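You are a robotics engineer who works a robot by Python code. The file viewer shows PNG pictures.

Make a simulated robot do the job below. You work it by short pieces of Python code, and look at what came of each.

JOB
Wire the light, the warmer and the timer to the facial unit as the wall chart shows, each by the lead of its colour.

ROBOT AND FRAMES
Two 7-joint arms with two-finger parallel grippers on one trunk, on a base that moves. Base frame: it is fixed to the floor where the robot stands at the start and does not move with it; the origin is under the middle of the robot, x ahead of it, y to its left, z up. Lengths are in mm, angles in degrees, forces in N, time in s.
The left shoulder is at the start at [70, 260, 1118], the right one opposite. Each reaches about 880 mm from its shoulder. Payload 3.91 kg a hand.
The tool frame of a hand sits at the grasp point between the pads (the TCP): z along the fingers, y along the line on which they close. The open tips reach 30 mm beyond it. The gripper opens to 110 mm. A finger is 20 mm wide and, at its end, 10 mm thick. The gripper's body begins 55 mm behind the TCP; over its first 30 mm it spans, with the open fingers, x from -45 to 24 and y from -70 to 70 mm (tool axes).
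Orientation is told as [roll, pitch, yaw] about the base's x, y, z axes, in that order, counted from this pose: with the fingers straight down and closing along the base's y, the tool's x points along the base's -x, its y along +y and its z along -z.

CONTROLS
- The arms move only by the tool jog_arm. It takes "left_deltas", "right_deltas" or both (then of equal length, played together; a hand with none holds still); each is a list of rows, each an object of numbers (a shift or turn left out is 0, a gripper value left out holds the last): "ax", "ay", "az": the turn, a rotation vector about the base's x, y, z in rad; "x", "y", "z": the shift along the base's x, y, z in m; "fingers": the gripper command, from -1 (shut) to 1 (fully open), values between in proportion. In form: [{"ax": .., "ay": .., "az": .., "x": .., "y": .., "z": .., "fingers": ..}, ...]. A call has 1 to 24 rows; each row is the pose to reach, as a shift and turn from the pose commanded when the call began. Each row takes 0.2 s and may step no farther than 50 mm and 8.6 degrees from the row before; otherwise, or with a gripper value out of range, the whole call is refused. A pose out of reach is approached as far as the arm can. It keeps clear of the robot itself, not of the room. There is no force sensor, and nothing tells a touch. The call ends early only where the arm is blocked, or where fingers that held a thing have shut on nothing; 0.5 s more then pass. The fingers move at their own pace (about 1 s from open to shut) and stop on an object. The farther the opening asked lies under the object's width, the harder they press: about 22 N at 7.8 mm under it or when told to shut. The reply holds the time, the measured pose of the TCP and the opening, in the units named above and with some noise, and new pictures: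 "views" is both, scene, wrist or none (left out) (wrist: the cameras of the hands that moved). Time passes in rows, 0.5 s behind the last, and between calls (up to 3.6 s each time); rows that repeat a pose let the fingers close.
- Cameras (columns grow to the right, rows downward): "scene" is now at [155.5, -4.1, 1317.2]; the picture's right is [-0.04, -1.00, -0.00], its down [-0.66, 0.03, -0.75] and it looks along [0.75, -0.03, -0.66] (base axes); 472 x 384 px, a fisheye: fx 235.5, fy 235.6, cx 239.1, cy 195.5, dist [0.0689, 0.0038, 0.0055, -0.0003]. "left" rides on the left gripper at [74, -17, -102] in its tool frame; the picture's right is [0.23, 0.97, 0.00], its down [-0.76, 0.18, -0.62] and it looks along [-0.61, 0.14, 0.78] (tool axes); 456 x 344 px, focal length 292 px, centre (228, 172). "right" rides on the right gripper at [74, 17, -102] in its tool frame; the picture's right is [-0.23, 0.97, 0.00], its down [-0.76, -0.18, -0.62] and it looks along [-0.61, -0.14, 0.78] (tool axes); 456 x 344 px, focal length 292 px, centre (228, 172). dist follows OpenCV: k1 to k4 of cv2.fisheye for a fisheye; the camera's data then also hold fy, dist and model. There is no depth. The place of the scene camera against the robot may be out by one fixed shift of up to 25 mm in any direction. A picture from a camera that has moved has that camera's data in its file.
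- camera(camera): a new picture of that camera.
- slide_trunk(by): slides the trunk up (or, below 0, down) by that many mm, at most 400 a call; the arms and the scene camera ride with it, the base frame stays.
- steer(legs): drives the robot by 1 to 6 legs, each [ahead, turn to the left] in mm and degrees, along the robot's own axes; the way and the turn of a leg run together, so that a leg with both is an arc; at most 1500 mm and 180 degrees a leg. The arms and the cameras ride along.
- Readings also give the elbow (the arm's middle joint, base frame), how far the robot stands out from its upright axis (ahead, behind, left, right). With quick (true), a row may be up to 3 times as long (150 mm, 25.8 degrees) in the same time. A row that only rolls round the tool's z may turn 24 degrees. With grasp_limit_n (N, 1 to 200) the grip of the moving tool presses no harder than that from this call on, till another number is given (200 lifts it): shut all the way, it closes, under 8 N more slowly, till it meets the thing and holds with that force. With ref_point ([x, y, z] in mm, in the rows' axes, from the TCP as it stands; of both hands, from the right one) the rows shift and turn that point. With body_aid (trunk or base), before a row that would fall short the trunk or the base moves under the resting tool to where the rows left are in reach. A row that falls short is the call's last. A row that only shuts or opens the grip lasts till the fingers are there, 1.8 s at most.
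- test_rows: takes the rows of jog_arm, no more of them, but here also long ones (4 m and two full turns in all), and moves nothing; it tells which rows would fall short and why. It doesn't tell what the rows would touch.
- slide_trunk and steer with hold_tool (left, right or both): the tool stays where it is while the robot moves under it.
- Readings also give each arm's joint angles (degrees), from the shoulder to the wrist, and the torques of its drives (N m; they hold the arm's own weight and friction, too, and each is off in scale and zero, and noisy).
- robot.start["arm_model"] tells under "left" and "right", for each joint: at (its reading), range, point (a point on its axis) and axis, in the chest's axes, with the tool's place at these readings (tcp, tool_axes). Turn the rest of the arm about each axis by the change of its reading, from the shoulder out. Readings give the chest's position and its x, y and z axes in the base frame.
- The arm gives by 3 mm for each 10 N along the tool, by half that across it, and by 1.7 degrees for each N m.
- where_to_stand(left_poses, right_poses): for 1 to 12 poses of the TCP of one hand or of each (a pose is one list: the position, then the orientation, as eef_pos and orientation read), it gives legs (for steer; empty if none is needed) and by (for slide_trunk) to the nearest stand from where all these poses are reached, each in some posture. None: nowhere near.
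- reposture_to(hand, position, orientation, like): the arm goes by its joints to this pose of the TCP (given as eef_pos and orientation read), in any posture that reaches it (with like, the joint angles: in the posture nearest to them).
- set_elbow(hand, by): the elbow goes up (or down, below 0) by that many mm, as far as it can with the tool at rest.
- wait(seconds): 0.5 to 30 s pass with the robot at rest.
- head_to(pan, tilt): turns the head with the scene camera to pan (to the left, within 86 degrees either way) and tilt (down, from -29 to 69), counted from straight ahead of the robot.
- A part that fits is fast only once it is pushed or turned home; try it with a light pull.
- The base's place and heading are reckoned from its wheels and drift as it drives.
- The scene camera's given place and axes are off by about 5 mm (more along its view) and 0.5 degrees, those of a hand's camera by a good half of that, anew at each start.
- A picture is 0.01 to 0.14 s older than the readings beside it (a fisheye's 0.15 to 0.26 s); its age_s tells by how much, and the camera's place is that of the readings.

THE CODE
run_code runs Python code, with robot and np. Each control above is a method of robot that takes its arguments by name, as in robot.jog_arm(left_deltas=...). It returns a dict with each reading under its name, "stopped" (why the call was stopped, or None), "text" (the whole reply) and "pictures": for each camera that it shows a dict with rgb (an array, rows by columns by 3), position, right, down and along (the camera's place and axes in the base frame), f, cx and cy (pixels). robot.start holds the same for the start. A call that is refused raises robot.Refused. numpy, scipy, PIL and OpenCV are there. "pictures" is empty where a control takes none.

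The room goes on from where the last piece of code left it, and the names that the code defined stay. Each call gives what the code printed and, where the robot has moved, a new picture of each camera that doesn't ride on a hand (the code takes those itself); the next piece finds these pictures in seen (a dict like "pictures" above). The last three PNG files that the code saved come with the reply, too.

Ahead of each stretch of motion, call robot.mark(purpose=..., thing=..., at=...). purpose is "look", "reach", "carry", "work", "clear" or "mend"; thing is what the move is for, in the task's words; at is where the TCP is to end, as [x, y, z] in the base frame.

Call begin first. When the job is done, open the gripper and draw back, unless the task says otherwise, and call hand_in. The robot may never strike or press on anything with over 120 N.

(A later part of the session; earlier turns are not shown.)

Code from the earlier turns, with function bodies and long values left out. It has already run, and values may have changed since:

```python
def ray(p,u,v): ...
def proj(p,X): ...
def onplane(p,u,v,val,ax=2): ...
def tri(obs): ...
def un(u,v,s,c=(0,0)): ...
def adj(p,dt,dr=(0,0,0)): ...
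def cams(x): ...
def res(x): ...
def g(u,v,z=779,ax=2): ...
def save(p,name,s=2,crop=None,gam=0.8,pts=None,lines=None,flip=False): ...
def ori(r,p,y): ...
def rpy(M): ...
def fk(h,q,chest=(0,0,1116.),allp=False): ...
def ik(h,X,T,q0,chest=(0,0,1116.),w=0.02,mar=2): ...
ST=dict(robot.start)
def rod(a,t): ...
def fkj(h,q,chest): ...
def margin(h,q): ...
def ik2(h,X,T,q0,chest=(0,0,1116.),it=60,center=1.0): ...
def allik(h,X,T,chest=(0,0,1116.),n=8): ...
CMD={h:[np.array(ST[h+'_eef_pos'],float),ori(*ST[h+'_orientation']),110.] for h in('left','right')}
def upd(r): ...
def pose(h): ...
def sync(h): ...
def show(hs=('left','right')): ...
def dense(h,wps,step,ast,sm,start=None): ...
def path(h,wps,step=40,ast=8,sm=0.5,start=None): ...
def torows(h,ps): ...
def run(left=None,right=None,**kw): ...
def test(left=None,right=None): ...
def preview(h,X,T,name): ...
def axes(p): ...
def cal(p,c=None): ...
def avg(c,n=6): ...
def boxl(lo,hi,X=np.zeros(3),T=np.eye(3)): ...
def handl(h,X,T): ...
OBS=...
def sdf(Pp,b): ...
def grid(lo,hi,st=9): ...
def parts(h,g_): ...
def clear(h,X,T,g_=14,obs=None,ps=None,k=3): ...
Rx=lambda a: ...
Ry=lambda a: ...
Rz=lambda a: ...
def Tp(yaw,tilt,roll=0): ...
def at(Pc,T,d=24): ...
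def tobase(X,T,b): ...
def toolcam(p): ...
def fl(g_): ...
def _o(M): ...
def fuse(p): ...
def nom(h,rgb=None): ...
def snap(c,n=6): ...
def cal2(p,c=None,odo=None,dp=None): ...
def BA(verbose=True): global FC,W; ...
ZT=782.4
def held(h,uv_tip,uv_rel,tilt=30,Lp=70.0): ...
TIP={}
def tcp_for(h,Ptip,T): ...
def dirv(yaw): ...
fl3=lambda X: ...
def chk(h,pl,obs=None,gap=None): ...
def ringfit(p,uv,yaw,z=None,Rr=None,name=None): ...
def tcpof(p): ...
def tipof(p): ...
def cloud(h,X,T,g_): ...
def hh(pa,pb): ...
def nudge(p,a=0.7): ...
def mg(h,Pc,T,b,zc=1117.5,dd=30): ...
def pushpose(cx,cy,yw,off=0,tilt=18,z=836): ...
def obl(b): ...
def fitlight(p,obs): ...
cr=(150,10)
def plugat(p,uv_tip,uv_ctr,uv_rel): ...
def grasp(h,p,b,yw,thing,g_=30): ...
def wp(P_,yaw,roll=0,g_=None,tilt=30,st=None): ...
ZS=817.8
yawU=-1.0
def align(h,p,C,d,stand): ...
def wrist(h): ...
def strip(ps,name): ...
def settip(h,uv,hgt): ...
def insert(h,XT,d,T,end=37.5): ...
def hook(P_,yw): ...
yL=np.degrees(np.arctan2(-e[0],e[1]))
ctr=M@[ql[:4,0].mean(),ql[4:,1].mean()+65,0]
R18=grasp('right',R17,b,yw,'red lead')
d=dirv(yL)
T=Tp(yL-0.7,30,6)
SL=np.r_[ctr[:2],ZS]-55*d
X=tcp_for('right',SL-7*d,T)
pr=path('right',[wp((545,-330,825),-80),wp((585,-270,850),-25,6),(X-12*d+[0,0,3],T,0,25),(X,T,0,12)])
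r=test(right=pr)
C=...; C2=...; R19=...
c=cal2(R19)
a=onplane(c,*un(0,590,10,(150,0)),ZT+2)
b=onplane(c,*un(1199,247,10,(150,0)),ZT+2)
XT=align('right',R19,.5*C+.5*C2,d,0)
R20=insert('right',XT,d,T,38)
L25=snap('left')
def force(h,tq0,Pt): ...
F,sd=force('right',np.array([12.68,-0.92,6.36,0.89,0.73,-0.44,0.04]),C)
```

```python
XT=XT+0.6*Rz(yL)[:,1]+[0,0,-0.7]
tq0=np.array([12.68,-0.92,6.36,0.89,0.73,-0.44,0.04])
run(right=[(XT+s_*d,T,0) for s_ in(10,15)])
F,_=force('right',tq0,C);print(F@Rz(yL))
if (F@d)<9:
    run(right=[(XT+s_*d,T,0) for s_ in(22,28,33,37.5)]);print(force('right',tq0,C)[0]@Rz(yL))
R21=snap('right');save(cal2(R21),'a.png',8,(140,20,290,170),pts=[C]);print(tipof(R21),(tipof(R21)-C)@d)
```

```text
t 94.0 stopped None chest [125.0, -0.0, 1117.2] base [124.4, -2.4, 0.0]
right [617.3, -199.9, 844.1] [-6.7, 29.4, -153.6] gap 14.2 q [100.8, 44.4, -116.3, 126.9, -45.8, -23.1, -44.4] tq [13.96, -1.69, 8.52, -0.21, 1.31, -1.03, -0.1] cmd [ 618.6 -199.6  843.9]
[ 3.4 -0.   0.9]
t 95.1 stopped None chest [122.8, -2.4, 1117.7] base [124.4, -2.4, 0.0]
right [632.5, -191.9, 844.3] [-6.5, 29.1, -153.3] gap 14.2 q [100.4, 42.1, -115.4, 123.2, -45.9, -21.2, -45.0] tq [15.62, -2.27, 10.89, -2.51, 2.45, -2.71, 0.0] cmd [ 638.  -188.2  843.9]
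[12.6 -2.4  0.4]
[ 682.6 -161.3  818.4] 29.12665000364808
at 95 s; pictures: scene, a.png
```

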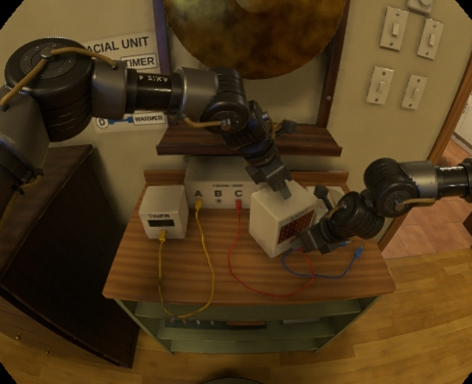

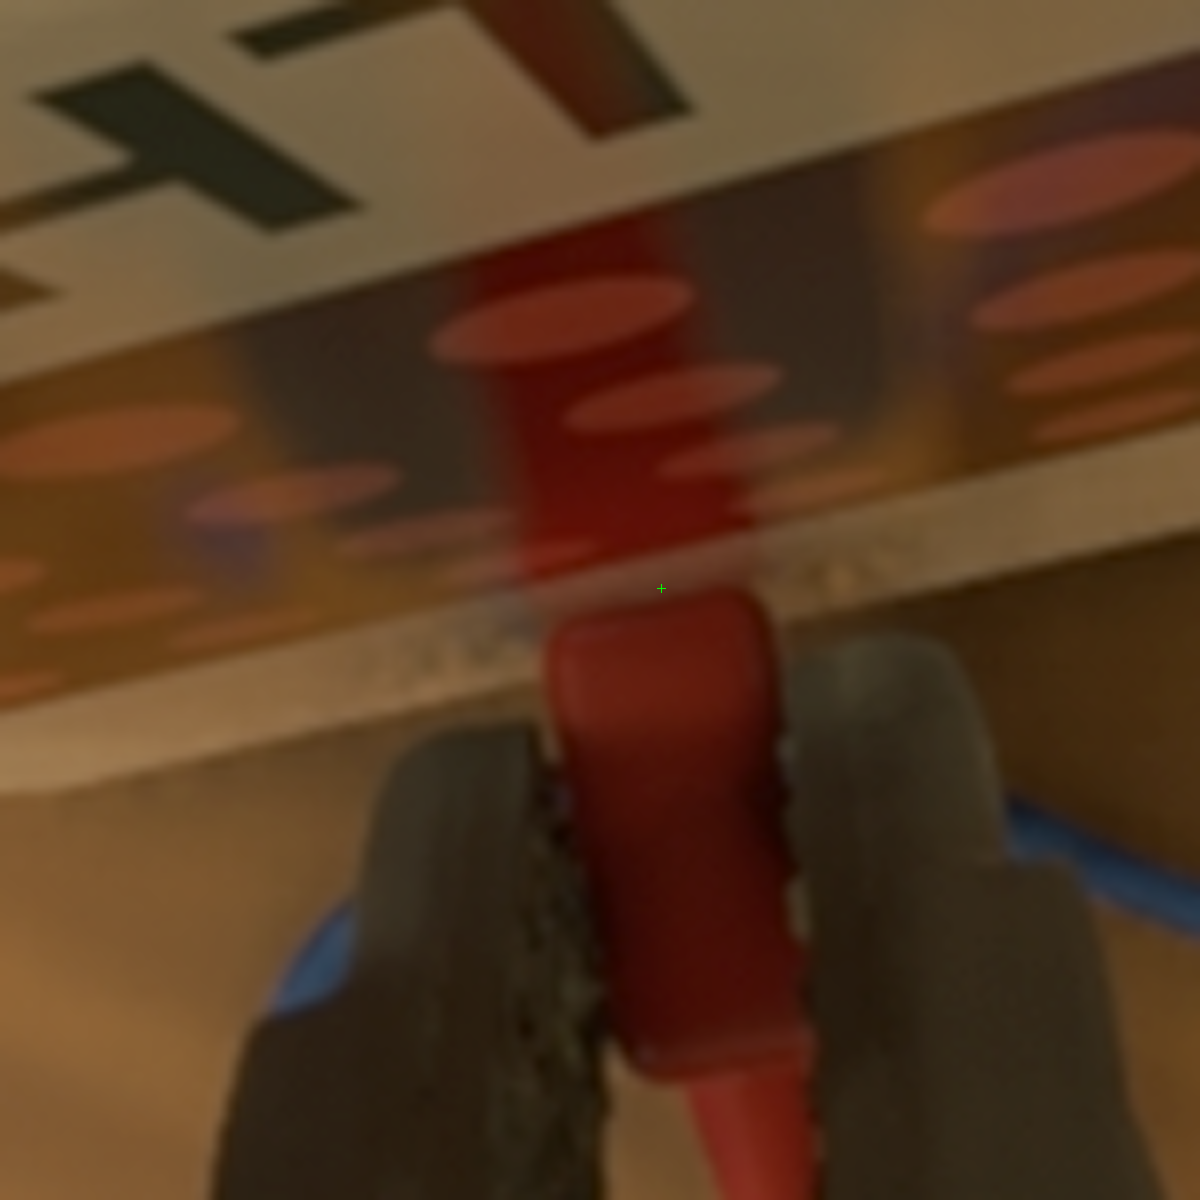

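```python
run(right=[(XT+s_*d,T,0) for s_ in(32,26.8)]);print(force('right',tq0,C)[0]@Rz(yL))
R22=snap('right');print((tipof(R22)-C)@d);strip([R21,R22],'a.png')
lc=np.r_[C[:2],0]+55*d-0.6*d;yL=30.2;OBS['light']=[lc[0],lc[1],110,130,ZT,929,yL];print(lc)
OBS['Lplug']=[*(C[:2]-21*d[:2]),42,16,810,826,yL];OBS['warmer']=[765.3,-308.6,120,120,ZT,860,-1.4]
def rpush(c_,yw,off=0,z=838,g_=50):
    T_=Tp(yw+90,18);return at(np.r_[c_[:2],z]-Rz(yw)[:,1]*(65+9.5+off),T_,30),T_,g_
Xn=XT+29.5*d
pa=[(Xn,T,0),(Xn,T,30)]
q0=rpush(lc,yL,3,846)
pr=path('right',[(Xn-50*T[:,2],T,32),(q0[0]+[-60,-45,55],Tp(75,24),45),(q0[0]+[0,-14,45],q0[1],50),(*q0,18)],start=pa[-1])
X0,T0,_=CMD['left']
pl=path('left',[(X0+[-3,15,40],T0,24),((640,130,1030),T0,24)])
for i,p in enumerate(pr):print(i,clear('right',*p,k=3),hh(pl[min(i,len(pl)-1)],p))
cpath=[];c_=lc.copy();yw=yL;s_=0
while c_[1]<4:
    yw=max(-3,yw-np.degrees(1/100));c_=c_+Rz(yw)[:,1];cpath.append((c_.copy(),yw))
print(cpath[-1],len(cpath),np.linalg.norm(cpath[-1][0][:2]-[718.4,-22]))
push=[rpush(lc,yL,-3,846)]+[rpush(*cpath[i],-4,max(838,846-i*.5)) for i in list(range(8,60,9))+list(range(66,len(cpath),14))+[len(cpath)-1]]
print([[c for c in clear('right',*p,k=6) if c[2]=='warmer'][:1] for p in push[:6]])
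r=test(left=pl,right=pr+push)
```

```text
t 95.7 stopped None chest [125.8, -0.3, 1116.6] base [124.6, -2.4, 0.1]
right [632.1, -191.8, 843.9] [-6.5, 29.6, -153.6] gap 14.2 q [100.2, 42.7, -115.3, 124.2, -45.7, -22.5, -44.8] tq [13.49, -0.49, 7.25, 1.79, 0.64, 0.52, -0.07] cmd [ 628.8 -193.6  843.9]
[-6.   1.9  4.8]
29.096515201690362
[ 704.3 -148.4    0. ]
0 [(5, 'fing', 'Lplug'), (10, 'fing', 'light'), (33, 'cam', 'light')] 41
1 [(18, 'fing', 'Lplug'), (23, 'fing', 'light'), (54, 'body', 'light')] 64
2 [(25, 'fing', 'light'), (36, 'fing', 'Lplug'), (56, 'body', 'light')] 96
3 [(17, 'fing', 'light'), (43, 'fing', 'Lplug'), (46, 'fing', 'warmer')] 130
4 [(9, 'fing', 'light'), (36, 'fing', 'warmer'), (50, 'body', 'light')] 169
5 [(5, 'fing', 'light'), (30, 'fing', 'warmer'), (53, 'body', 'light')] 210
6 [(15, 'fing', 'light'), (29, 'fing', 'warmer'), (60, 'body', 'light')] 252
7 [(20, 'fing', 'light'), (35, 'fing', 'warmer'), (66, 'body', 'light')] 293
8 [(16, 'fing', 'light'), (37, 'fing', 'warmer'), (65, 'body', 'shelf')] 320
9 [(9, 'fing', 'light'), (35, 'fing', 'warmer'), (54, 'body', 'shelf')] 319
10 [(4, 'fing', 'light'), (34, 'fing', 'warmer'), (38, 'body', 'shelf')] 313
11 [(5, 'fing', 'light'), (22, 'body', 'shelf'), (32, 'fing', 'warmer')] 307
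12 [(8, 'body', 'shelf'), (8, 'fing', 'light'), (29, 'fing', 'shelf')] 301
13 [(-4, 'body', 'shelf'), (13, 'fing', 'light'), (17, 'fing', 'shelf')] 294
14 [(-9, 'body', 'shelf'), (12, 'fing', 'light'), (13, 'fing', 'shelf')] 288
15 [(-10, 'body', 'shelf'), (1, 'fing', 'warmer'), (7, 'fing', 'light')] 283
16 [(-1, 'body', 'shelf'), (1, 'fing', 'warmer'), (3, 'wrist', 'shelf')] 280
17 [(0, 'body', 'shelf'), (1, 'wrist', 'shelf'), (2, 'fing', 'warmer')] 279
(array([696.2,   4.2,   0. ]), -3) 155 34.295451521502336
[[(5, 'fing', 'warmer')], [(8, 'fing', 'warmer')], [(19, 'fing', 'warmer')], [(30, 'fing', 'warmer')], [(42, 'fing', 'warmer')], [(49, 'fing', 'warmer')]]
every row is in reach
at 96 s; pictures: scene, a.png
```

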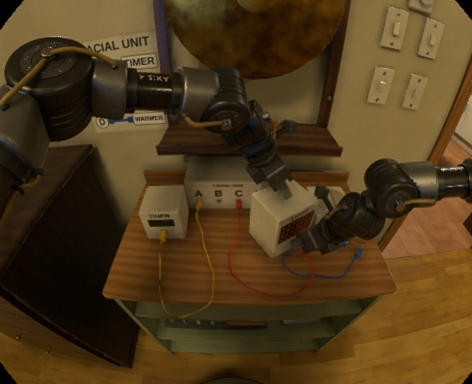

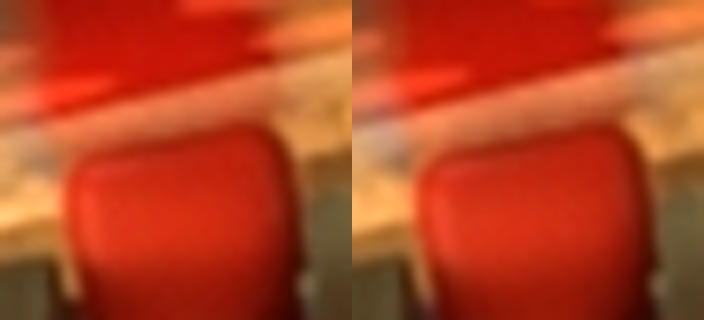

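```python
def fpose(Pf,hy,z,roll=0):
    # Pf: the pushing corner of the front finger; hy: the hand's yaw less 90
    T_=Tp(hy+90,18,roll);s_=1 if T_[0,1]<0 else -1
    return np.r_[Pf[:2],z+3]-T_@np.array([10,s_*30,30]),T_,50.
def simpush(fp,cg):
    c_=lc[:2].copy();yw=yL
    for (P0,h0_),(P1,h1_) in zip(fp,fp[1:]):
        for u in np.linspace(0,1,30):
            Pf=(P0+(P1-P0)*u)[:2];hy=h0_+(h1_-h0_)*u
            for k in range(3):
                for o in(-4,4,56,64):
                    M=Rz(yw)[:2,:2];r_=(Pf+o*dirv(hy)[:2]-c_)@M;pen=r_[1]+65
                    if pen>0 and abs(r_[0])<55:
                        f=pen/(1+r_[0]**2/cg**2);c_=c_+f*M[:,1];yw+=np.degrees(f*r_[0]/cg**2)
    return c_,round(yw,1),round(r_[0]-64)
Pf=lc+Rz(yL)@np.array([-22,-65-7,0]);fp=[(Pf.copy(),16.)]
for ang,hy in[(30,16),(28,16),(24,16),(20,15),(17,13),(14,11),(11,8),(8,5),(5,2),(2,0),(0,-1),(-1,-2),(-2,-2),(-2,-2),(-2,-2),(-2,-2),(-2,-2)]:
    Pf=Pf+10.15*Rz(ang)[:,1];fp.append((Pf.copy(),float(hy)))
for cg in(40,47,60,80):print(cg,simpush(fp,cg))
q0=fpose(*fp[0],846,-8);print(q0[1][:,2])
pr=path('right',[(Xn-52*T[:,2],T,32),(q0[0]+[-105,-70,45],Tp(62,26),42),(q0[0]+[-40,-42,48],Tp(95,20,-8),50),(q0[0]+[-3,-5,30],q0[1],50,25),(*q0,15)],start=pa[-1])
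for i,p in enumerate(pr):print(i,clear('right',*p,k=3))
push=[fpose(P_,hy,max(838,846-2*i),min(0,-8+2*i)) for i,(P_,hy) in enumerate(fp)][1:]
print([[c for c in clear('right',*p,k=8) if c[2] not in('light','Lplug','table')][:1] for p in push])
r=test(left=pl,right=pr+push)
```

```text
40 (array([674.3,   8.6]), np.float64(11.8), 7)
47 (array([669. ,   7.1]), np.float64(14.5), 8)
60 (array([656.1,   1.7]), np.float64(21.1), 12)
80 (array([645.4,  -4.3]), np.float64(25.3), 17)
[ 0.   0.3 -0.9]
0 [(5, 'fing', 'Lplug'), (10, 'fing', 'light'), (34, 'cam', 'light')]
1 [(21, 'fing', 'Lplug'), (25, 'fing', 'light'), (56, 'body', 'light')]
2 [(33, 'fing', 'light'), (41, 'fing', 'Lplug'), (59, 'fing', 'warmer')]
3 [(34, 'fing', 'light'), (50, 'fing', 'warmer'), (53, 'fing', 'Lplug')]
4 [(41, 'fing', 'light'), (45, 'fing', 'warmer'), (70, 'fing', 'Lplug')]
5 [(44, 'fing', 'warmer'), (53, 'fing', 'light'), (88, 'fing', 'Lplug')]
6 [(38, 'fing', 'warmer'), (55, 'fing', 'light'), (94, 'body', 'light')]
7 [(35, 'fing', 'warmer'), (47, 'fing', 'light'), (85, 'body', 'light')]
8 [(36, 'fing', 'warmer'), (37, 'fing', 'light'), (77, 'body', 'light')]
9 [(28, 'fing', 'light'), (37, 'fing', 'warmer'), (62, 'body', 'shelf')]
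10 [(20, 'fing', 'light'), (30, 'fing', 'warmer'), (43, 'body', 'shelf')]
11 [(12, 'fing', 'light'), (20, 'fing', 'warmer'), (25, 'body', 'shelf')]
12 [(9, 'fing', 'light'), (10, 'fing', 'warmer'), (11, 'body', 'shelf')]
13 [(3, 'fing', 'warmer'), (7, 'body', 'shelf'), (7, 'fing', 'light')]
14 [(1, 'fing', 'warmer'), (6, 'body', 'shelf'), (6, 'fing', 'light')]
15 [(1, 'fing', 'warmer'), (6, 'body', 'shelf'), (6, 'fing', 'light')]
[[(3, 'fing', 'warmer')], [(10, 'body', 'shelf')], [(14, 'body', 'shelf')], [(13, 'wrist', 'shelf')], [(18, 'wrist', 'shelf')], [(22, 'wrist', 'shelf')], [(28, 'body', 'shelf')], [(32, 'body', 'shelf')], [(35, 'body', 'shelf')], [(37, 'body', 'shelf')], [(38, 'body', 'shelf')], [(38, 'body', 'shelf')], [(37, 'body', 'unit')], [(35, 'body', 'unit')], [(34, 'body', 'unit')], [(28, 'fing', 'Cplug')], [(21, 'fing', 'Cplug')]]
every row is in reach
at 96 s; pictures: scene
```

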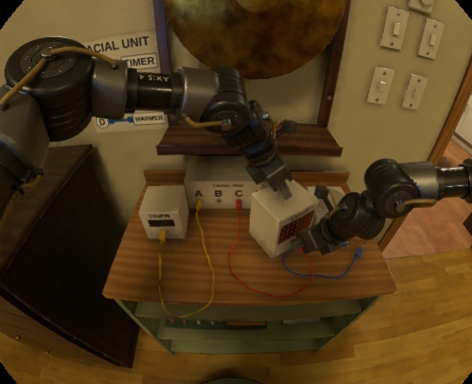

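```python
cpath=[];c_=lc.copy();yw=yL
while c_[1]<4:
    yw=max(-1,yw-np.degrees(1/118));c_=c_+Rz(yw)[:,1];cpath.append((c_.copy(),yw))
print(cpath[-1],len(cpath),np.linalg.norm(cpath[-1][0][:2]-[718.4,-22]))
fp=[(lc+Rz(yL)@np.array([-22,-65-6,0]),14.),(lc+Rz(yL)@np.array([-23,-65,0]),14.)]
for i in list(range(6,66,8))+list(range(74,len(cpath)-6,14))+[len(cpath)-1]:
    c_,yw=cpath[i];fp.append((c_+Rz(yw)@np.array([-min(32,24+i*.5),-65,0]),min(14.,yw)))
for cg in(40,47,60,80):print(cg,simpush(fp,cg))
q0=fpose(*fp[0],853,-14)
pr=path('right',[(Xn-52*T[:,2],T,32),(q0[0]+[-105,-70,38],Tp(62,26),42),(q0[0]+[-40,-42,40],Tp(95,20,-12),50),(q0[0]+[-3,-5,24],q0[1],50,25),(*q0,15)],start=pa[-1])
for i,p in list(enumerate(pr))[9:]:print(i,clear('right',*p,k=3))
push=[fpose(P_+Rz(hy)[:,1]*min(4,2*(i-1)),hy,max(838,853-4*i),min(0,-14+2*i)) for i,(P_,hy) in enumerate(fp)][1:]
print([[c for c in clear('right',*p,k=8) if c[2] not in('light','Lplug','table')][:1] for p in push],len(push))
r=test(left=pl,right=pr+push)
```

```text
(array([690.2,   4.9,   0. ]), -1) 156 38.96212022913228
40 (array([692.9,   4.9]), np.float64(-1.1), -35)
47 (array([692.1,   4.9]), np.float64(-1.2), -34)
60 (array([690.4,   4.9]), np.float64(-1.2), -32)
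80 (array([681.5,   5.1]), np.float64(-1.1), -23)
9 [(32, 'fing', 'light'), (40, 'fing', 'warmer'), (74, 'body', 'shelf')]
10 [(24, 'fing', 'light'), (35, 'fing', 'warmer'), (57, 'body', 'shelf')]
11 [(13, 'fing', 'light'), (24, 'fing', 'warmer'), (40, 'body', 'shelf')]
12 [(9, 'fing', 'light'), (14, 'fing', 'warmer'), (24, 'body', 'shelf')]
13 [(5, 'fing', 'warmer'), (6, 'fing', 'light'), (18, 'body', 'shelf')]
14 [(3, 'fing', 'warmer'), (5, 'fing', 'light'), (14, 'body', 'light')]
15 [(3, 'fing', 'warmer'), (5, 'fing', 'light'), (12, 'body', 'light')]
[[(6, 'fing', 'warmer')], [(7, 'fing', 'warmer')], [(15, 'fing', 'warmer')], [(24, 'fing', 'warmer')], [(34, 'fing', 'warmer')], [(45, 'fing', 'warmer')], [(52, 'body', 'warmer')], [(53, 'body', 'warmer')], [(54, 'body', 'warmer')], [(59, 'body', 'warmer')], [(67, 'body', 'warmer')], [(72, 'body', 'unit')], [(70, 'body', 'unit')], [(63, 'fing', 'Cplug')], [(56, 'fing', 'Cplug')], [(52, 'fing', 'Cplug')]] 16
every row is in reach
at 96 s; pictures: scene
```

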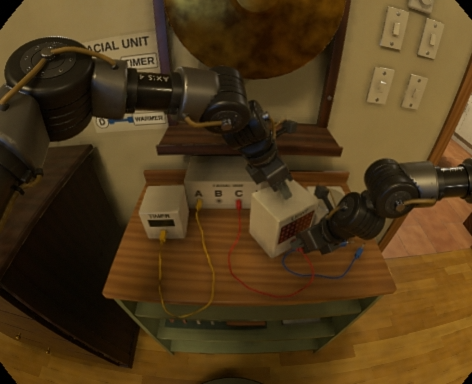

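```python
robot.mark(purpose='clear',thing='red lead',at=fl3(Xn));run(right=pa)
q0=fpose(fp[0][0]+Rz(yL)[:,1]*1.5,14.,856,-14)
pr=path('right',[(Xn-52*T[:,2],T,32),(q0[0]+[-105,-70,36],Tp(62,26),42),(q0[0]+[-40,-42,38],Tp(95,20,-12),50),(q0[0]+[-3,-5,22],q0[1],50,25),(*q0,15)])
robot.mark(purpose='reach',thing='light',at=fl3(q0[0]));r=run(left=pl,right=pr)
R23=snap('right');nudge(R23,0.6)
if not r['stopped']:
    robot.mark(purpose='work',thing='light',at=fl3(push[-1][0]));run(right=push[:9])
S16=snap('scene');c_,yw=cpath[62]
save(cal2(S16),'b.png',6,(130,130,390,330),lines=obl([*c_[:2],110,130,ZT,929,yw]));L26=snap('left');save(L26,'a.png',2)
```

```text
t 96.4 stopped None chest [125.2, 0.3, 1117.6] base [124.4, -2.4, 0.0]
right [630.8, -191.7, 844.6] [-7.0, 30.0, -153.9] gap 30.0 q [99.9, 43.1, -115.2, 124.2, -45.2, -22.4, -45.2] tq [13.69, -1.08, 7.16, 0.17, 0.7, -0.43, 0.03] cmd [ 631.1 -192.3  843.9]
t 100.1 stopped None chest [124.8, -1.1, 1118.4] base [124.4, -2.4, 0.0]
left [637.5, 130.7, 1027.9] [0.0, 29.7, 108.1] gap 25.4 q [128.1, 34.6, -119.8, 114.9, -39.5, 19.5, -73.3] tq [23.81, -2.89, 4.61, -3.15, 0.9, -0.05, -0.08] cmd [ 640.  130. 1030.]
right [747.9, -232.6, 890.8] [14.7, 17.4, -71.3] gap 50.8 q [107.8, 34.6, -120.9, 87.7, -46.7, 20.1, -137.4] tq [17.34, -0.77, 7.49, -1.45, 0.63, -0.02, 0.09] cmd [ 747.1 -232.2  890.9]
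offset [ 0.9 -0.3  0.2] [ 0.  -0.   0.2]
t 102.3 stopped None chest [125.1, -2.3, 1117.9] base [124.4, -2.4, 0.0]
right [686.4, -172.3, 864.3] [-0.1, 17.5, -90.1] gap 50.7 q [104.2, 29.4, -115.7, 95.3, -53.8, 17.5, -110.9] tq [16.43, -2.87, 9.48, -0.06, 2.0, 1.01, 0.18] cmd [ 686.  -167.9  866.4]
at 102 s; pictures: scene, b.png, a.png
```

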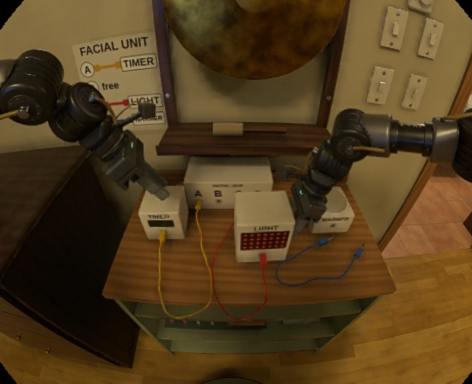

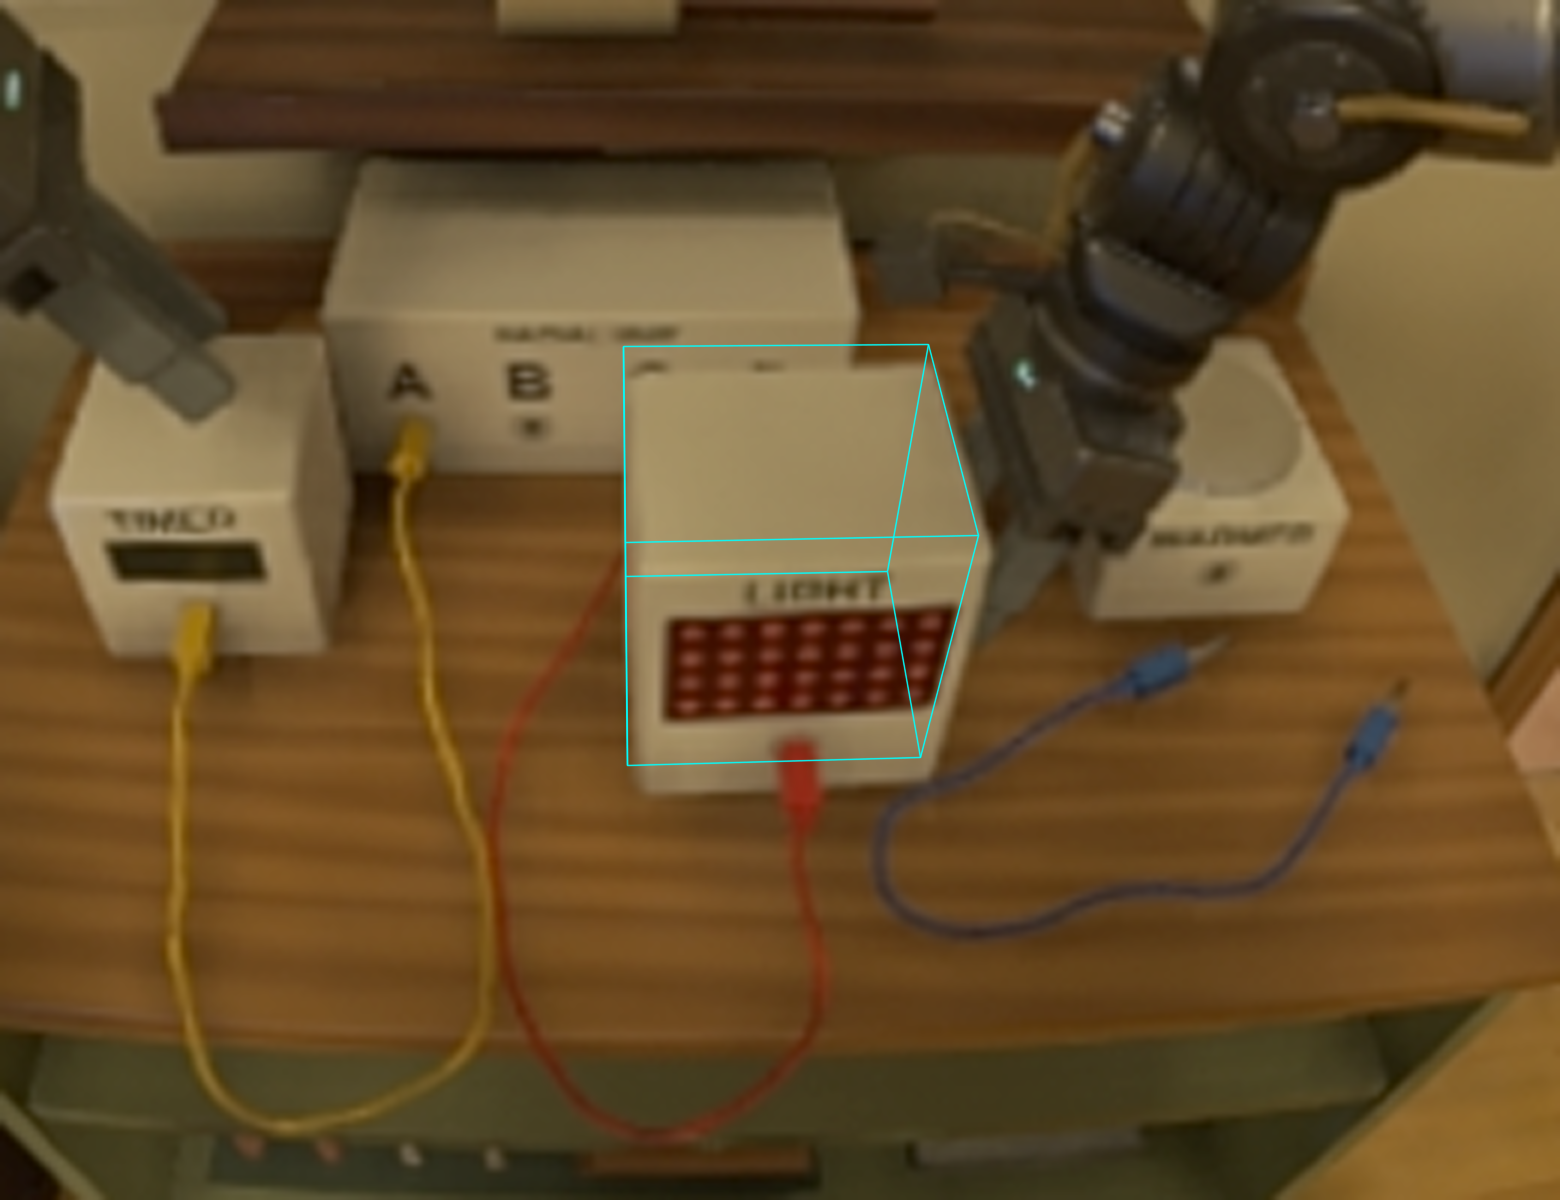

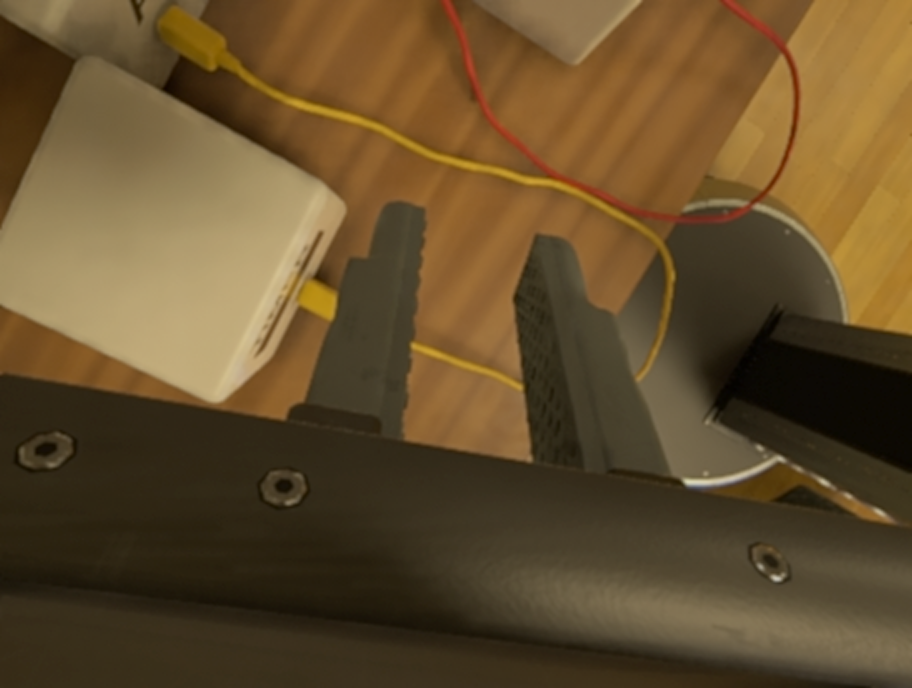

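```python
cc=(130,130)
xl=fitlight(S16,[((-53.5,-63.5,ZT+1),un(930,785,6,cc)),((-53.5,63.5,ZT+1),un(641,794,6,cc)),((53.5,-63.5,927),un(935,368,6,cc)),((-53.5,-63.5,927),un(990,555,6,cc)),((53.5,63.5,927),un(634,377,6,cc))])
print(onplane(cal2(L26),*un(572,66,2),ZT+1.5))
lc=np.r_[xl[:2],0];yL=xl[2]
cpath=[];c_=lc.copy();yw=yL
while c_[1]<3:
    yw=max(-10,yw-np.degrees(1/110)) if c_[1]<-10 else yw+np.degrees(1/130)
    c_=c_+Rz(yw)[:,1];cpath.append((c_.copy(),yw))
print(cpath[-1],len(cpath),np.linalg.norm(cpath[-1][0][:2]-[718.4,-22]))
Xc,Tc=pose('right');P0=Xc+Tc@np.array([10,30 if Tc[0,1]<0 else -30,30]);e0=((P0-lc)@Rz(yL))[0];print('front finger',e0,((P0-lc)@Rz(yL))[1])
fp=[(lc+Rz(yL)@np.array([e0,-65,0]),yL)]
for i in list(range(7,len(cpath)-4,10))+[len(cpath)-1]:
    c_,yw=cpath[i];fp.append((c_+Rz(yw)@np.array([max(-29,e0-i*.4),-65,0]),yw))
for cg in(40,47,60,80):print(cg,simpush(fp,cg))
push=[fpose(P_+Rz(hy)[:,1]*6,hy,838) for P_,hy in fp[1:]];print(push[0][0],CMD['right'][0]);r=test(right=push)
```

```text
light [674.  -91.3   0.9] [ 0.1 -1.3  0.1 -0.4  0.   0.3  0.1  1.2 -0.4  0.1]
[620.5 -25.6 783.9]
(array([688.1,   3.5,   0. ]), np.float64(-4.27042204869177)) 96 39.596090765931486
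front finger -18.584237282900304 -62.10700987877687
40 (array([688.2,   3.6]), np.float64(-4.4), -29)
47 (array([688.2,   3.6]), np.float64(-4.4), -29)
60 (array([687.7,   3.7]), np.float64(-4.5), -28)
80 (array([686.4,   4.5]), np.float64(-5.6), -26)
[ 678.4 -161.5  866.4] [ 686.  -167.9  866.4]
every row is in reach
at 102 s; pictures: scene
```

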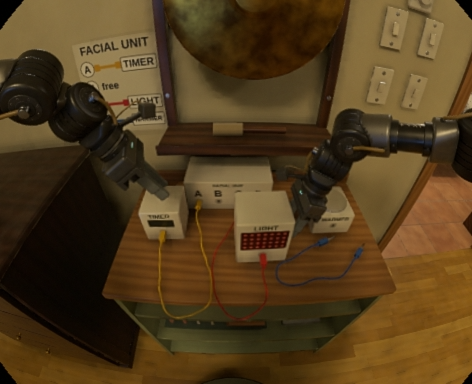

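```python
robot.mark(purpose='work',thing='light',at=fl3(push[-1][0]));run(right=push)
S17=snap('scene');c_,yw=cpath[-1]
save(cal2(S17),'b.png',6,(130,130,390,330),lines=obl([*c_[:2],110,130,ZT,929,yw]));L27=snap('left');save(cal2(L27),'a.png',2,lines=obl([*c_[:2],110,130,ZT,929,yw]))
```

```text
t 104.6 stopped None chest [125.9, -2.0, 1117.8] base [124.4, -2.4, 0.0]
right [683.2, -75.9, 864.3] [-0.2, 17.2, -94.8] gap 50.7 q [102.8, 17.9, -112.6, 93.0, -53.6, 13.9, -96.8] tq [17.42, -1.82, 9.62, -0.55, 2.02, 0.26, -0.09] cmd [683.3 -74.1 866.4]
at 105 s; pictures: scene, b.png, a.png
```

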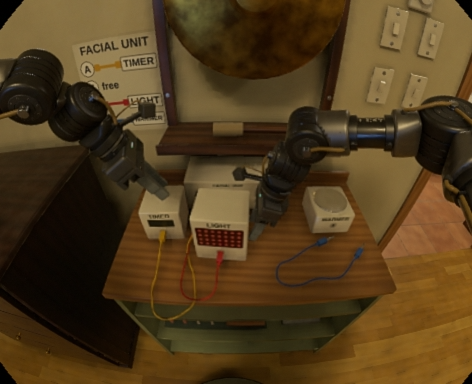

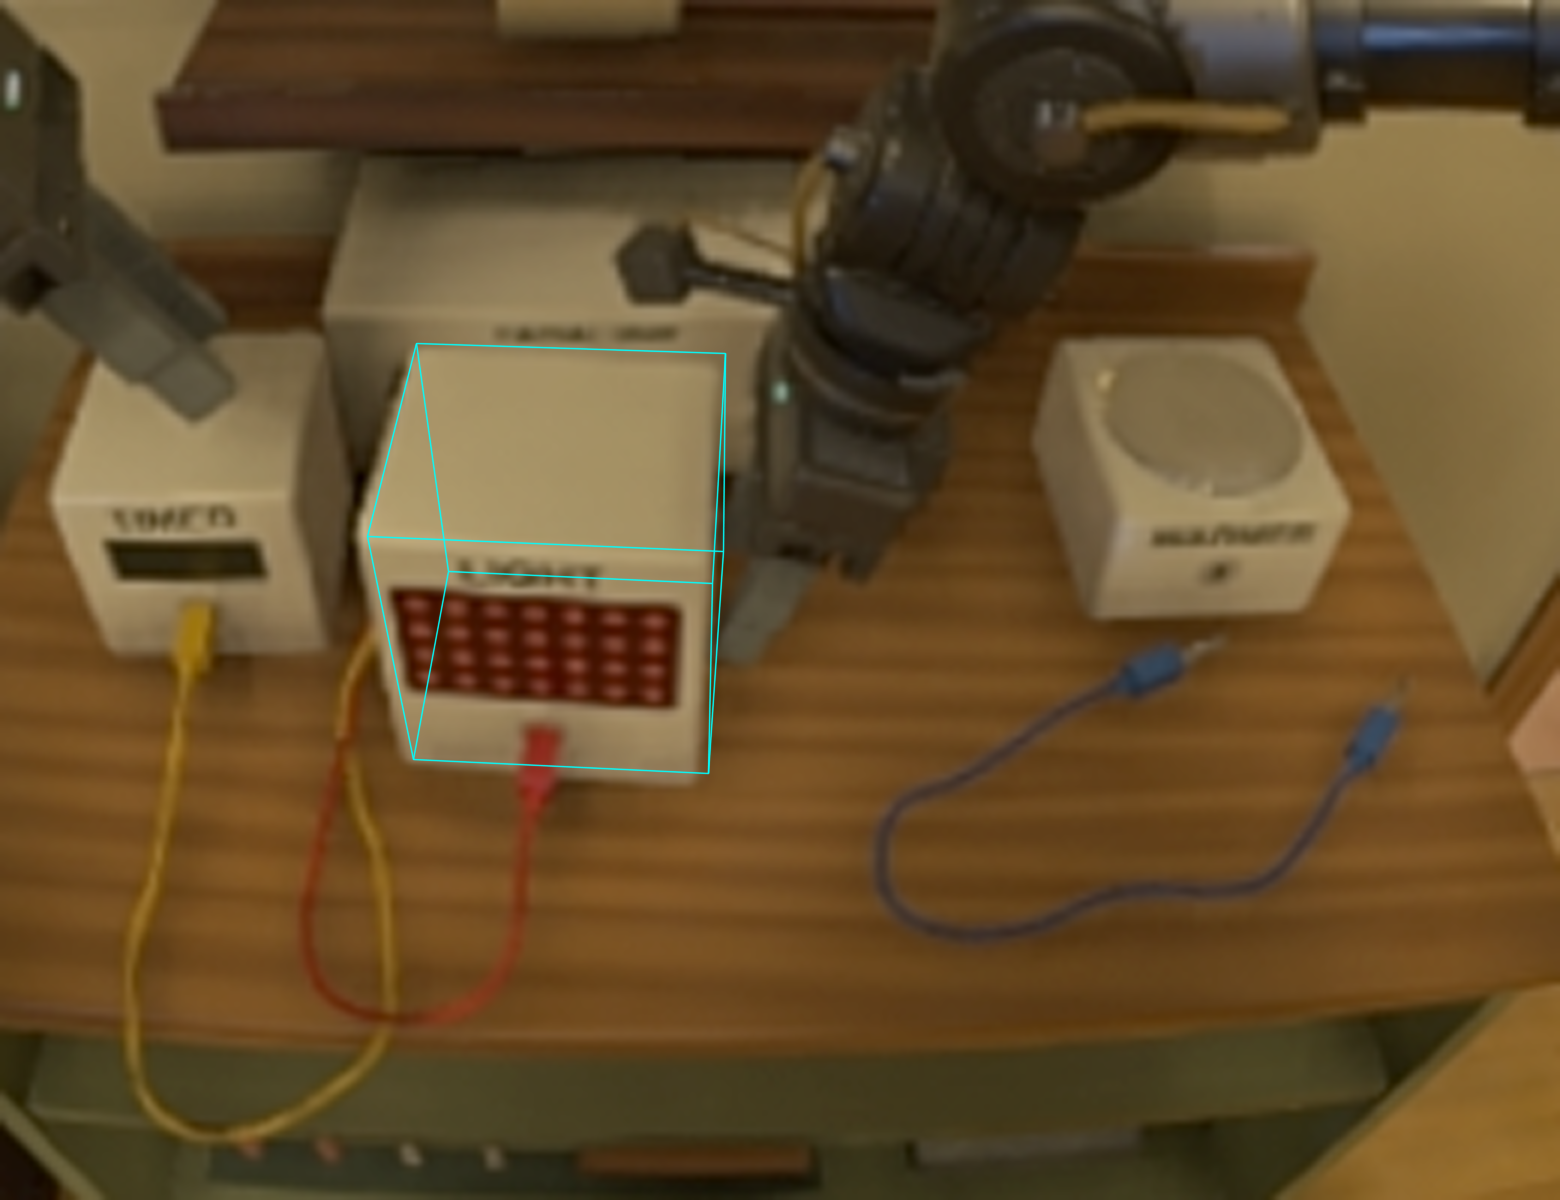

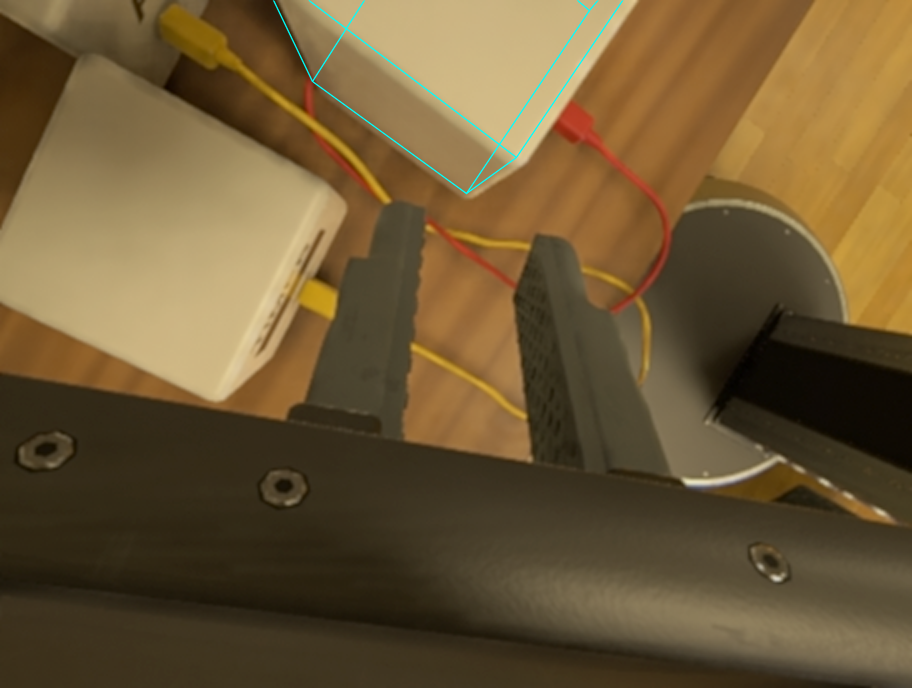

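```python
xl=fitlight(S17,[((-53.5,-63.5,ZT+1),un(697,784,6,cc)),((-53.5,63.5,ZT+1),un(404,767,6,cc)),((53.5,-63.5,927),un(718,362,6,cc)),((-53.5,63.5,927),un(358,530,6,cc)),((53.5,63.5,927),un(408,350,6,cc))])
a=onplane(cal2(L27),*un(472,198,2),ZT+1.5);b=onplane(cal2(L27),*un(313,80,2),ZT+1.5);yw=np.degrees(np.arctan2(*(b-a)[1::-1]));print(yw,(a+b)/2-63.5*Rz(yw)[:,1])
OBS['light']=[684.5,6,110,130,ZT,929,-4.4];OBS['Lplug']=[608,12,42,16,810,826,-4.4]
bL,ywL=plugat(S17,un(1226,638,6,cc),un(1153,669,6,cc),un(1110,690,6,cc))
bR,ywR=plugat(S17,un(1410,680,6,cc),un(1374,733,6,cc),un(1350,768,6,cc))
print(clear('right',*wp(bL,ywL,g_=28),k=4),clear('right',*wp(bL,ywL+8,g_=28),k=4));print(clear('right',*wp(bR,ywR,g_=28),k=4))
SD=np.array([811.8,-98.4,ZS])
for ro in(28,33,38):
    T_=Tp(-1.7,30,ro);print(ro,[clear('right',at(SD-[b,0,0],T_,30),T_,g_,k=4) for b,g_ in((14,27),(55,14),(90,14))])
```

```text
light [684.9   7.5  -5.5] [-0.6 -1.   0.2 -1.5 -0.5  0.7  0.1  1.7  0.8  0.3]
-4.869424610281908 [685.1   5.2 783.9]
plug [ 669.4 -269.7  790. ] yaw -68.5 len 72.2 tip 45.6
plug [ 623.7 -370.3  790. ] yaw -48.0 len 69.2 tip 42.7
[(3, 'fing', 'table'), (10, 'fing', 'warmer'), (22, 'body', 'warmer'), (61, 'wrist', 'light')] [(3, 'fing', 'table'), (12, 'fing', 'warmer'), (26, 'body', 'warmer'), (65, 'body', 'table')]
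[(3, 'fing', 'table'), (56, 'body', 'warmer'), (57, 'fing', 'warmer'), (65, 'body', 'table')]
28 [[(4, 'fing', 'unit'), (11, 'cam', 'shelf'), (12, 'body', 'light'), (20, 'fing', 'table')], [(15, 'body', 'light'), (22, 'fing', 'light'), (23, 'fing', 'table'), (41, 'fing', 'Cplug')], [(18, 'body', 'light'), (19, 'fing', 'light'), (23, 'fing', 'table'), (57, 'fing', 'Cplug')]]
33 [[(4, 'fing', 'unit'), (15, 'cam', 'shelf'), (18, 'fing', 'table'), (19, 'body', 'light')], [(22, 'body', 'light'), (22, 'fing', 'table'), (23, 'fing', 'light'), (41, 'fing', 'Cplug')], [(20, 'fing', 'light'), (22, 'fing', 'table'), (25, 'body', 'light'), (52, 'body', 'warmer')]]
38 [[(4, 'fing', 'unit'), (17, 'fing', 'table'), (21, 'cam', 'shelf'), (27, 'body', 'light')], [(21, 'fing', 'table'), (23, 'fing', 'light'), (30, 'body', 'light'), (35, 'body', 'warmer')], [(20, 'fing', 'light'), (21, 'fing', 'table'), (32, 'body', 'light'), (45, 'body', 'warmer')]]
at 105 s; pictures: none, as the robot has not moved
```

```python
X0,T0,_=CMD['right']
pg=wp(bL+dirv(-66)+[0,0,24],-66,g_=28)
pr=path('right',[(X0+[-3,-35,18],T0,46),wp((672,-180,875),25,0,34,24),wp((664,-245,858),-45,0,28),(pg[0]+[-2,4,14],pg[1],28),pg],ast=8.4)
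chk('right',pr[2:]);r=test(right=pr)
if 'every row' in r['text']:
    robot.mark(purpose='reach',thing='blue lead',at=fl3(pg[0]-[0,0,24]))
    run(right=pr);R24=snap('right');save(R24,'a.png',2);save(R24,'b.png',8,(150,10,290,180))
```

```text
right clearance [(10, 'fing', 'warmer', 19), (11, 'fing', 'warmer', 18), (14, 'fing', 'warmer', 17), (17, 'fing', 'warmer', 16)] 20
every row is in reach
t 109.9 stopped None chest [125.8, 0.1, 1118.7] base [124.4, -2.4, 0.0]
right [664.6, -256.1, 839.4] [-0.1, 29.8, 114.3] gap 28.8 q [109.4, 10.3, -133.6, 104.4, -74.1, -3.4, 64.6] tq [16.43, -0.15, 4.18, -0.99, -0.8, -0.16, 0.05] cmd [ 663.8 -256.9  840. ]
at 110 s; pictures: scene, a.png, b.png
```

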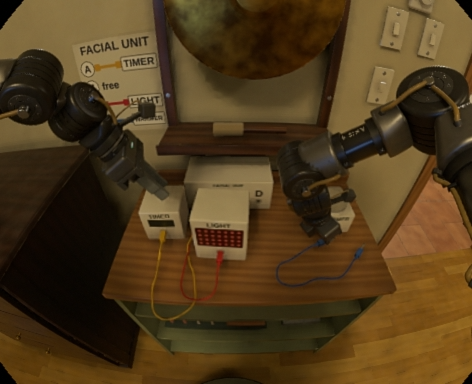

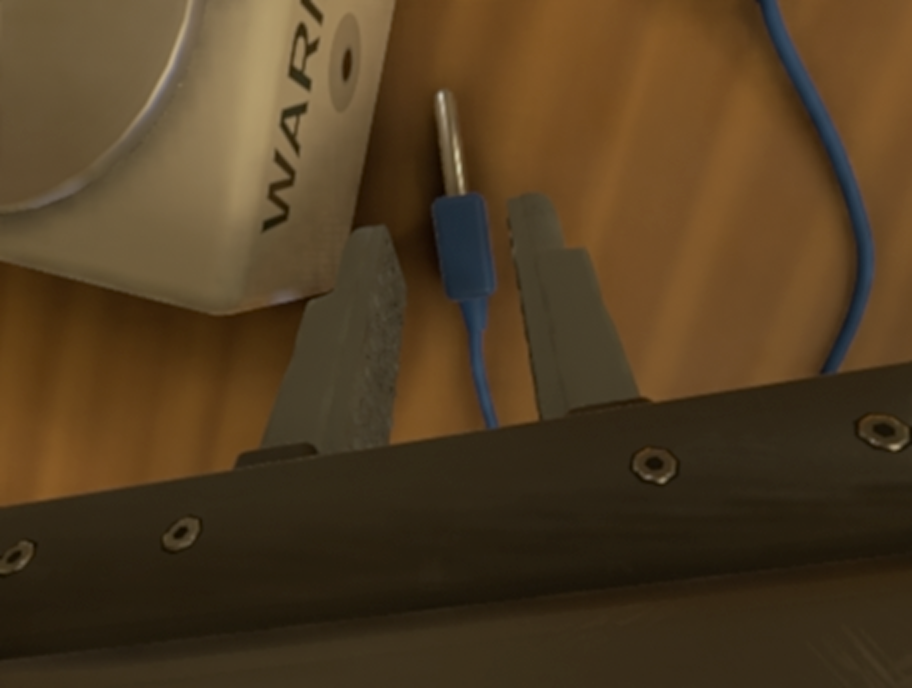

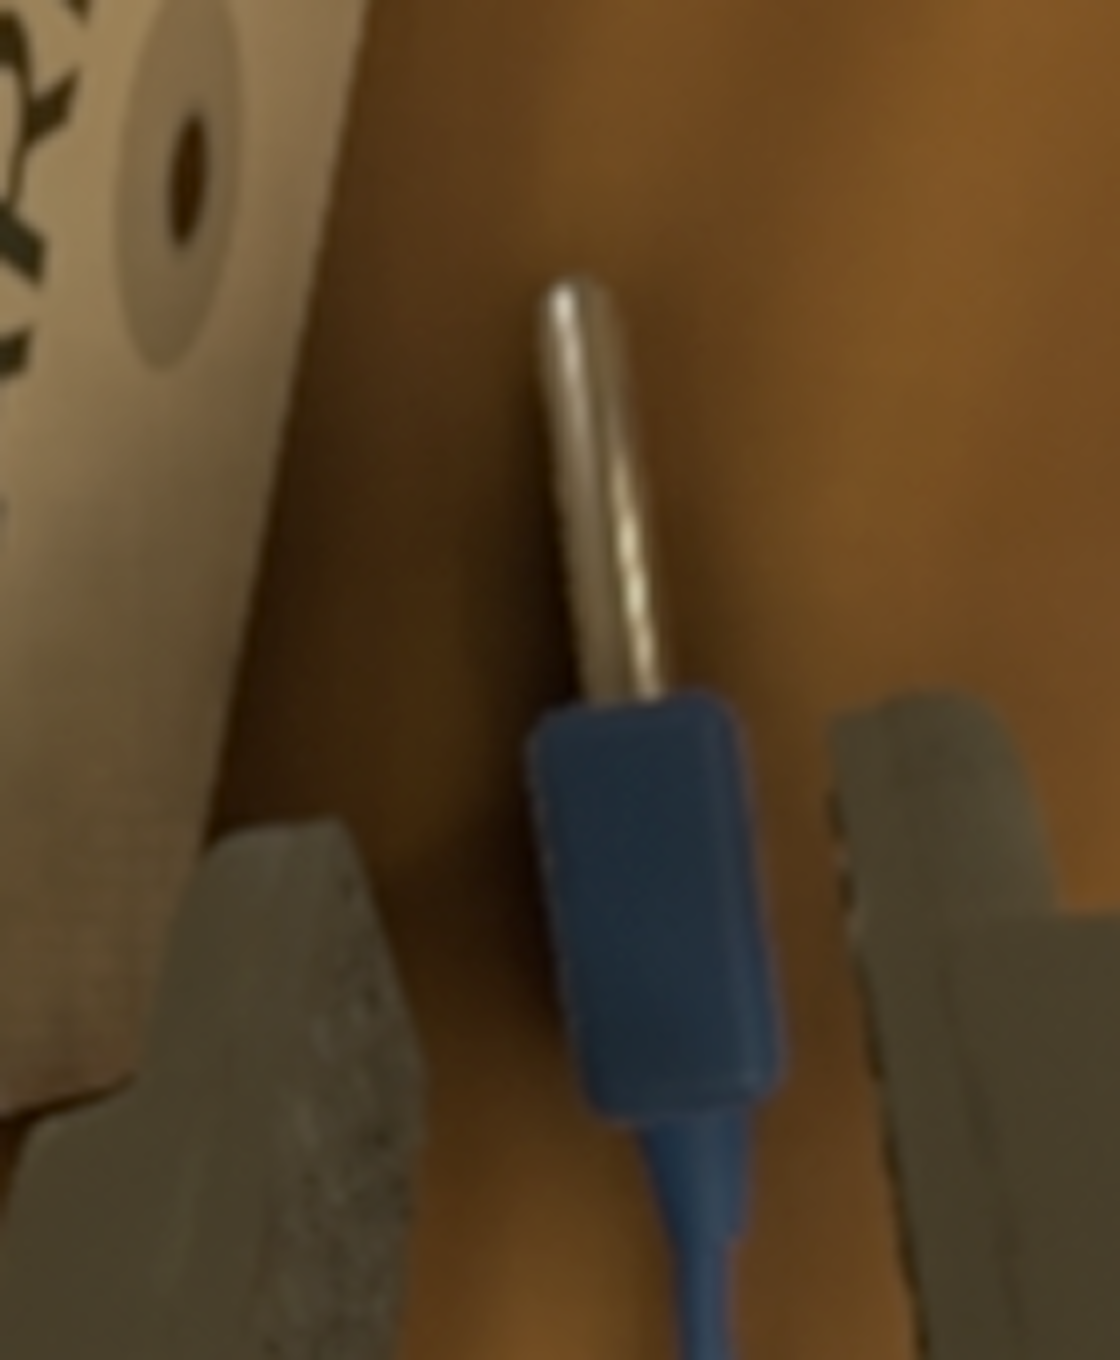

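```python
b,yw=plugat(R24,un(577,273,8,cr),un(659,905,8,cr),un(705,1245,8,cr))
R25=grasp('right',R24,b,yw,'blue lead',28);save(R25,'a.png',8,(150,10,290,180))
d=dirv(yawU);T=Tp(yawU-0.7,30,30)
X=tcp_for('right',SD-8*d,T)
pr=path('right',[wp((667,-258,815),-66),wp((690,-170,850),-30,12),wp((728,-105,830),-5,28),(X-10*d,T,0,25),(X,T,0,12)])
chk('right',pr);print([round(min(sdf(np.array([p[0]+p[1]@TIP['right']]),OBS[k])[0] for k in('warmer','light','unit'))) for p in pr]);r=test(right=pr)
if 'every row' in r['text'] and 12<ST['right_finger_gap']<15.5:
    robot.mark(purpose='carry',thing='blue lead',at=fl3(X))
    run(right=pr);R26=snap('right');save(cal2(R26),'b.png',10,(150,0,270,110),pts=[SD,tipof(R26)]);save(R26,'c.png',2)
    C=ringfit(R26,proj(cal2(R26),SD),yawU,z=ZS);C2=ringfit(R26,proj(cal2(R26),C),yawU,Rr=10.80);print(tipof(R26))
```

```text
plug [ 670.4 -269.4  790. ] yaw -69.3 len 70.0 tip 44.5
offset [ 1.1  0.7 -0.8] [ 0.2 -0.1  0.3]
t 111.4 stopped None chest [125.8, 0.1, 1118.7] base [124.4, -2.4, 0.0]
right [662.8, -257.6, 816.7] [-0.1, 30.1, 110.4] gap 13.8 q [106.1, 9.2, -134.2, 101.1, -74.6, -3.1, 67.2] tq [16.21, 0.27, 4.31, -0.86, -0.81, -0.24, -0.01] cmd [ 665.4 -256.3  816. ]
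right clearance [(16, 'body', 'light', 12), (16, 'body', 'light', 13), (16, 'fing', 'warmer', 0), (17, 'body', 'light', 11)] 14
[20, 18, 10, 2, 13, 35, 57, 76, 59, 47, 35, 19, 9, 7]
every row is in reach
t 114.6 stopped None chest [126.2, -0.5, 1118.9] base [124.4, -2.4, 0.0]
right [744.9, -109.0, 841.7] [-33.6, 25.6, 162.3] gap 13.8 q [97.6, 29.0, -119.1, 103.1, -27.8, -20.5, -13.9] tq [16.3, -0.04, 7.54, -0.17, 0.84, -0.52, 0.07] cmd [ 745.  -108.8  840.1]
ring [812.1 -99.8 817.8] R 10.91 n 90 med res 0.05 px [208.7  14.7]
ring [ 811.5 -100.6  819. ] R 10.80 n 90 med res 0.05 px [208.7  14.7]
[803.5 -99.  819.2]
at 115 s; pictures: scene, a.png, b.png, c.png
```

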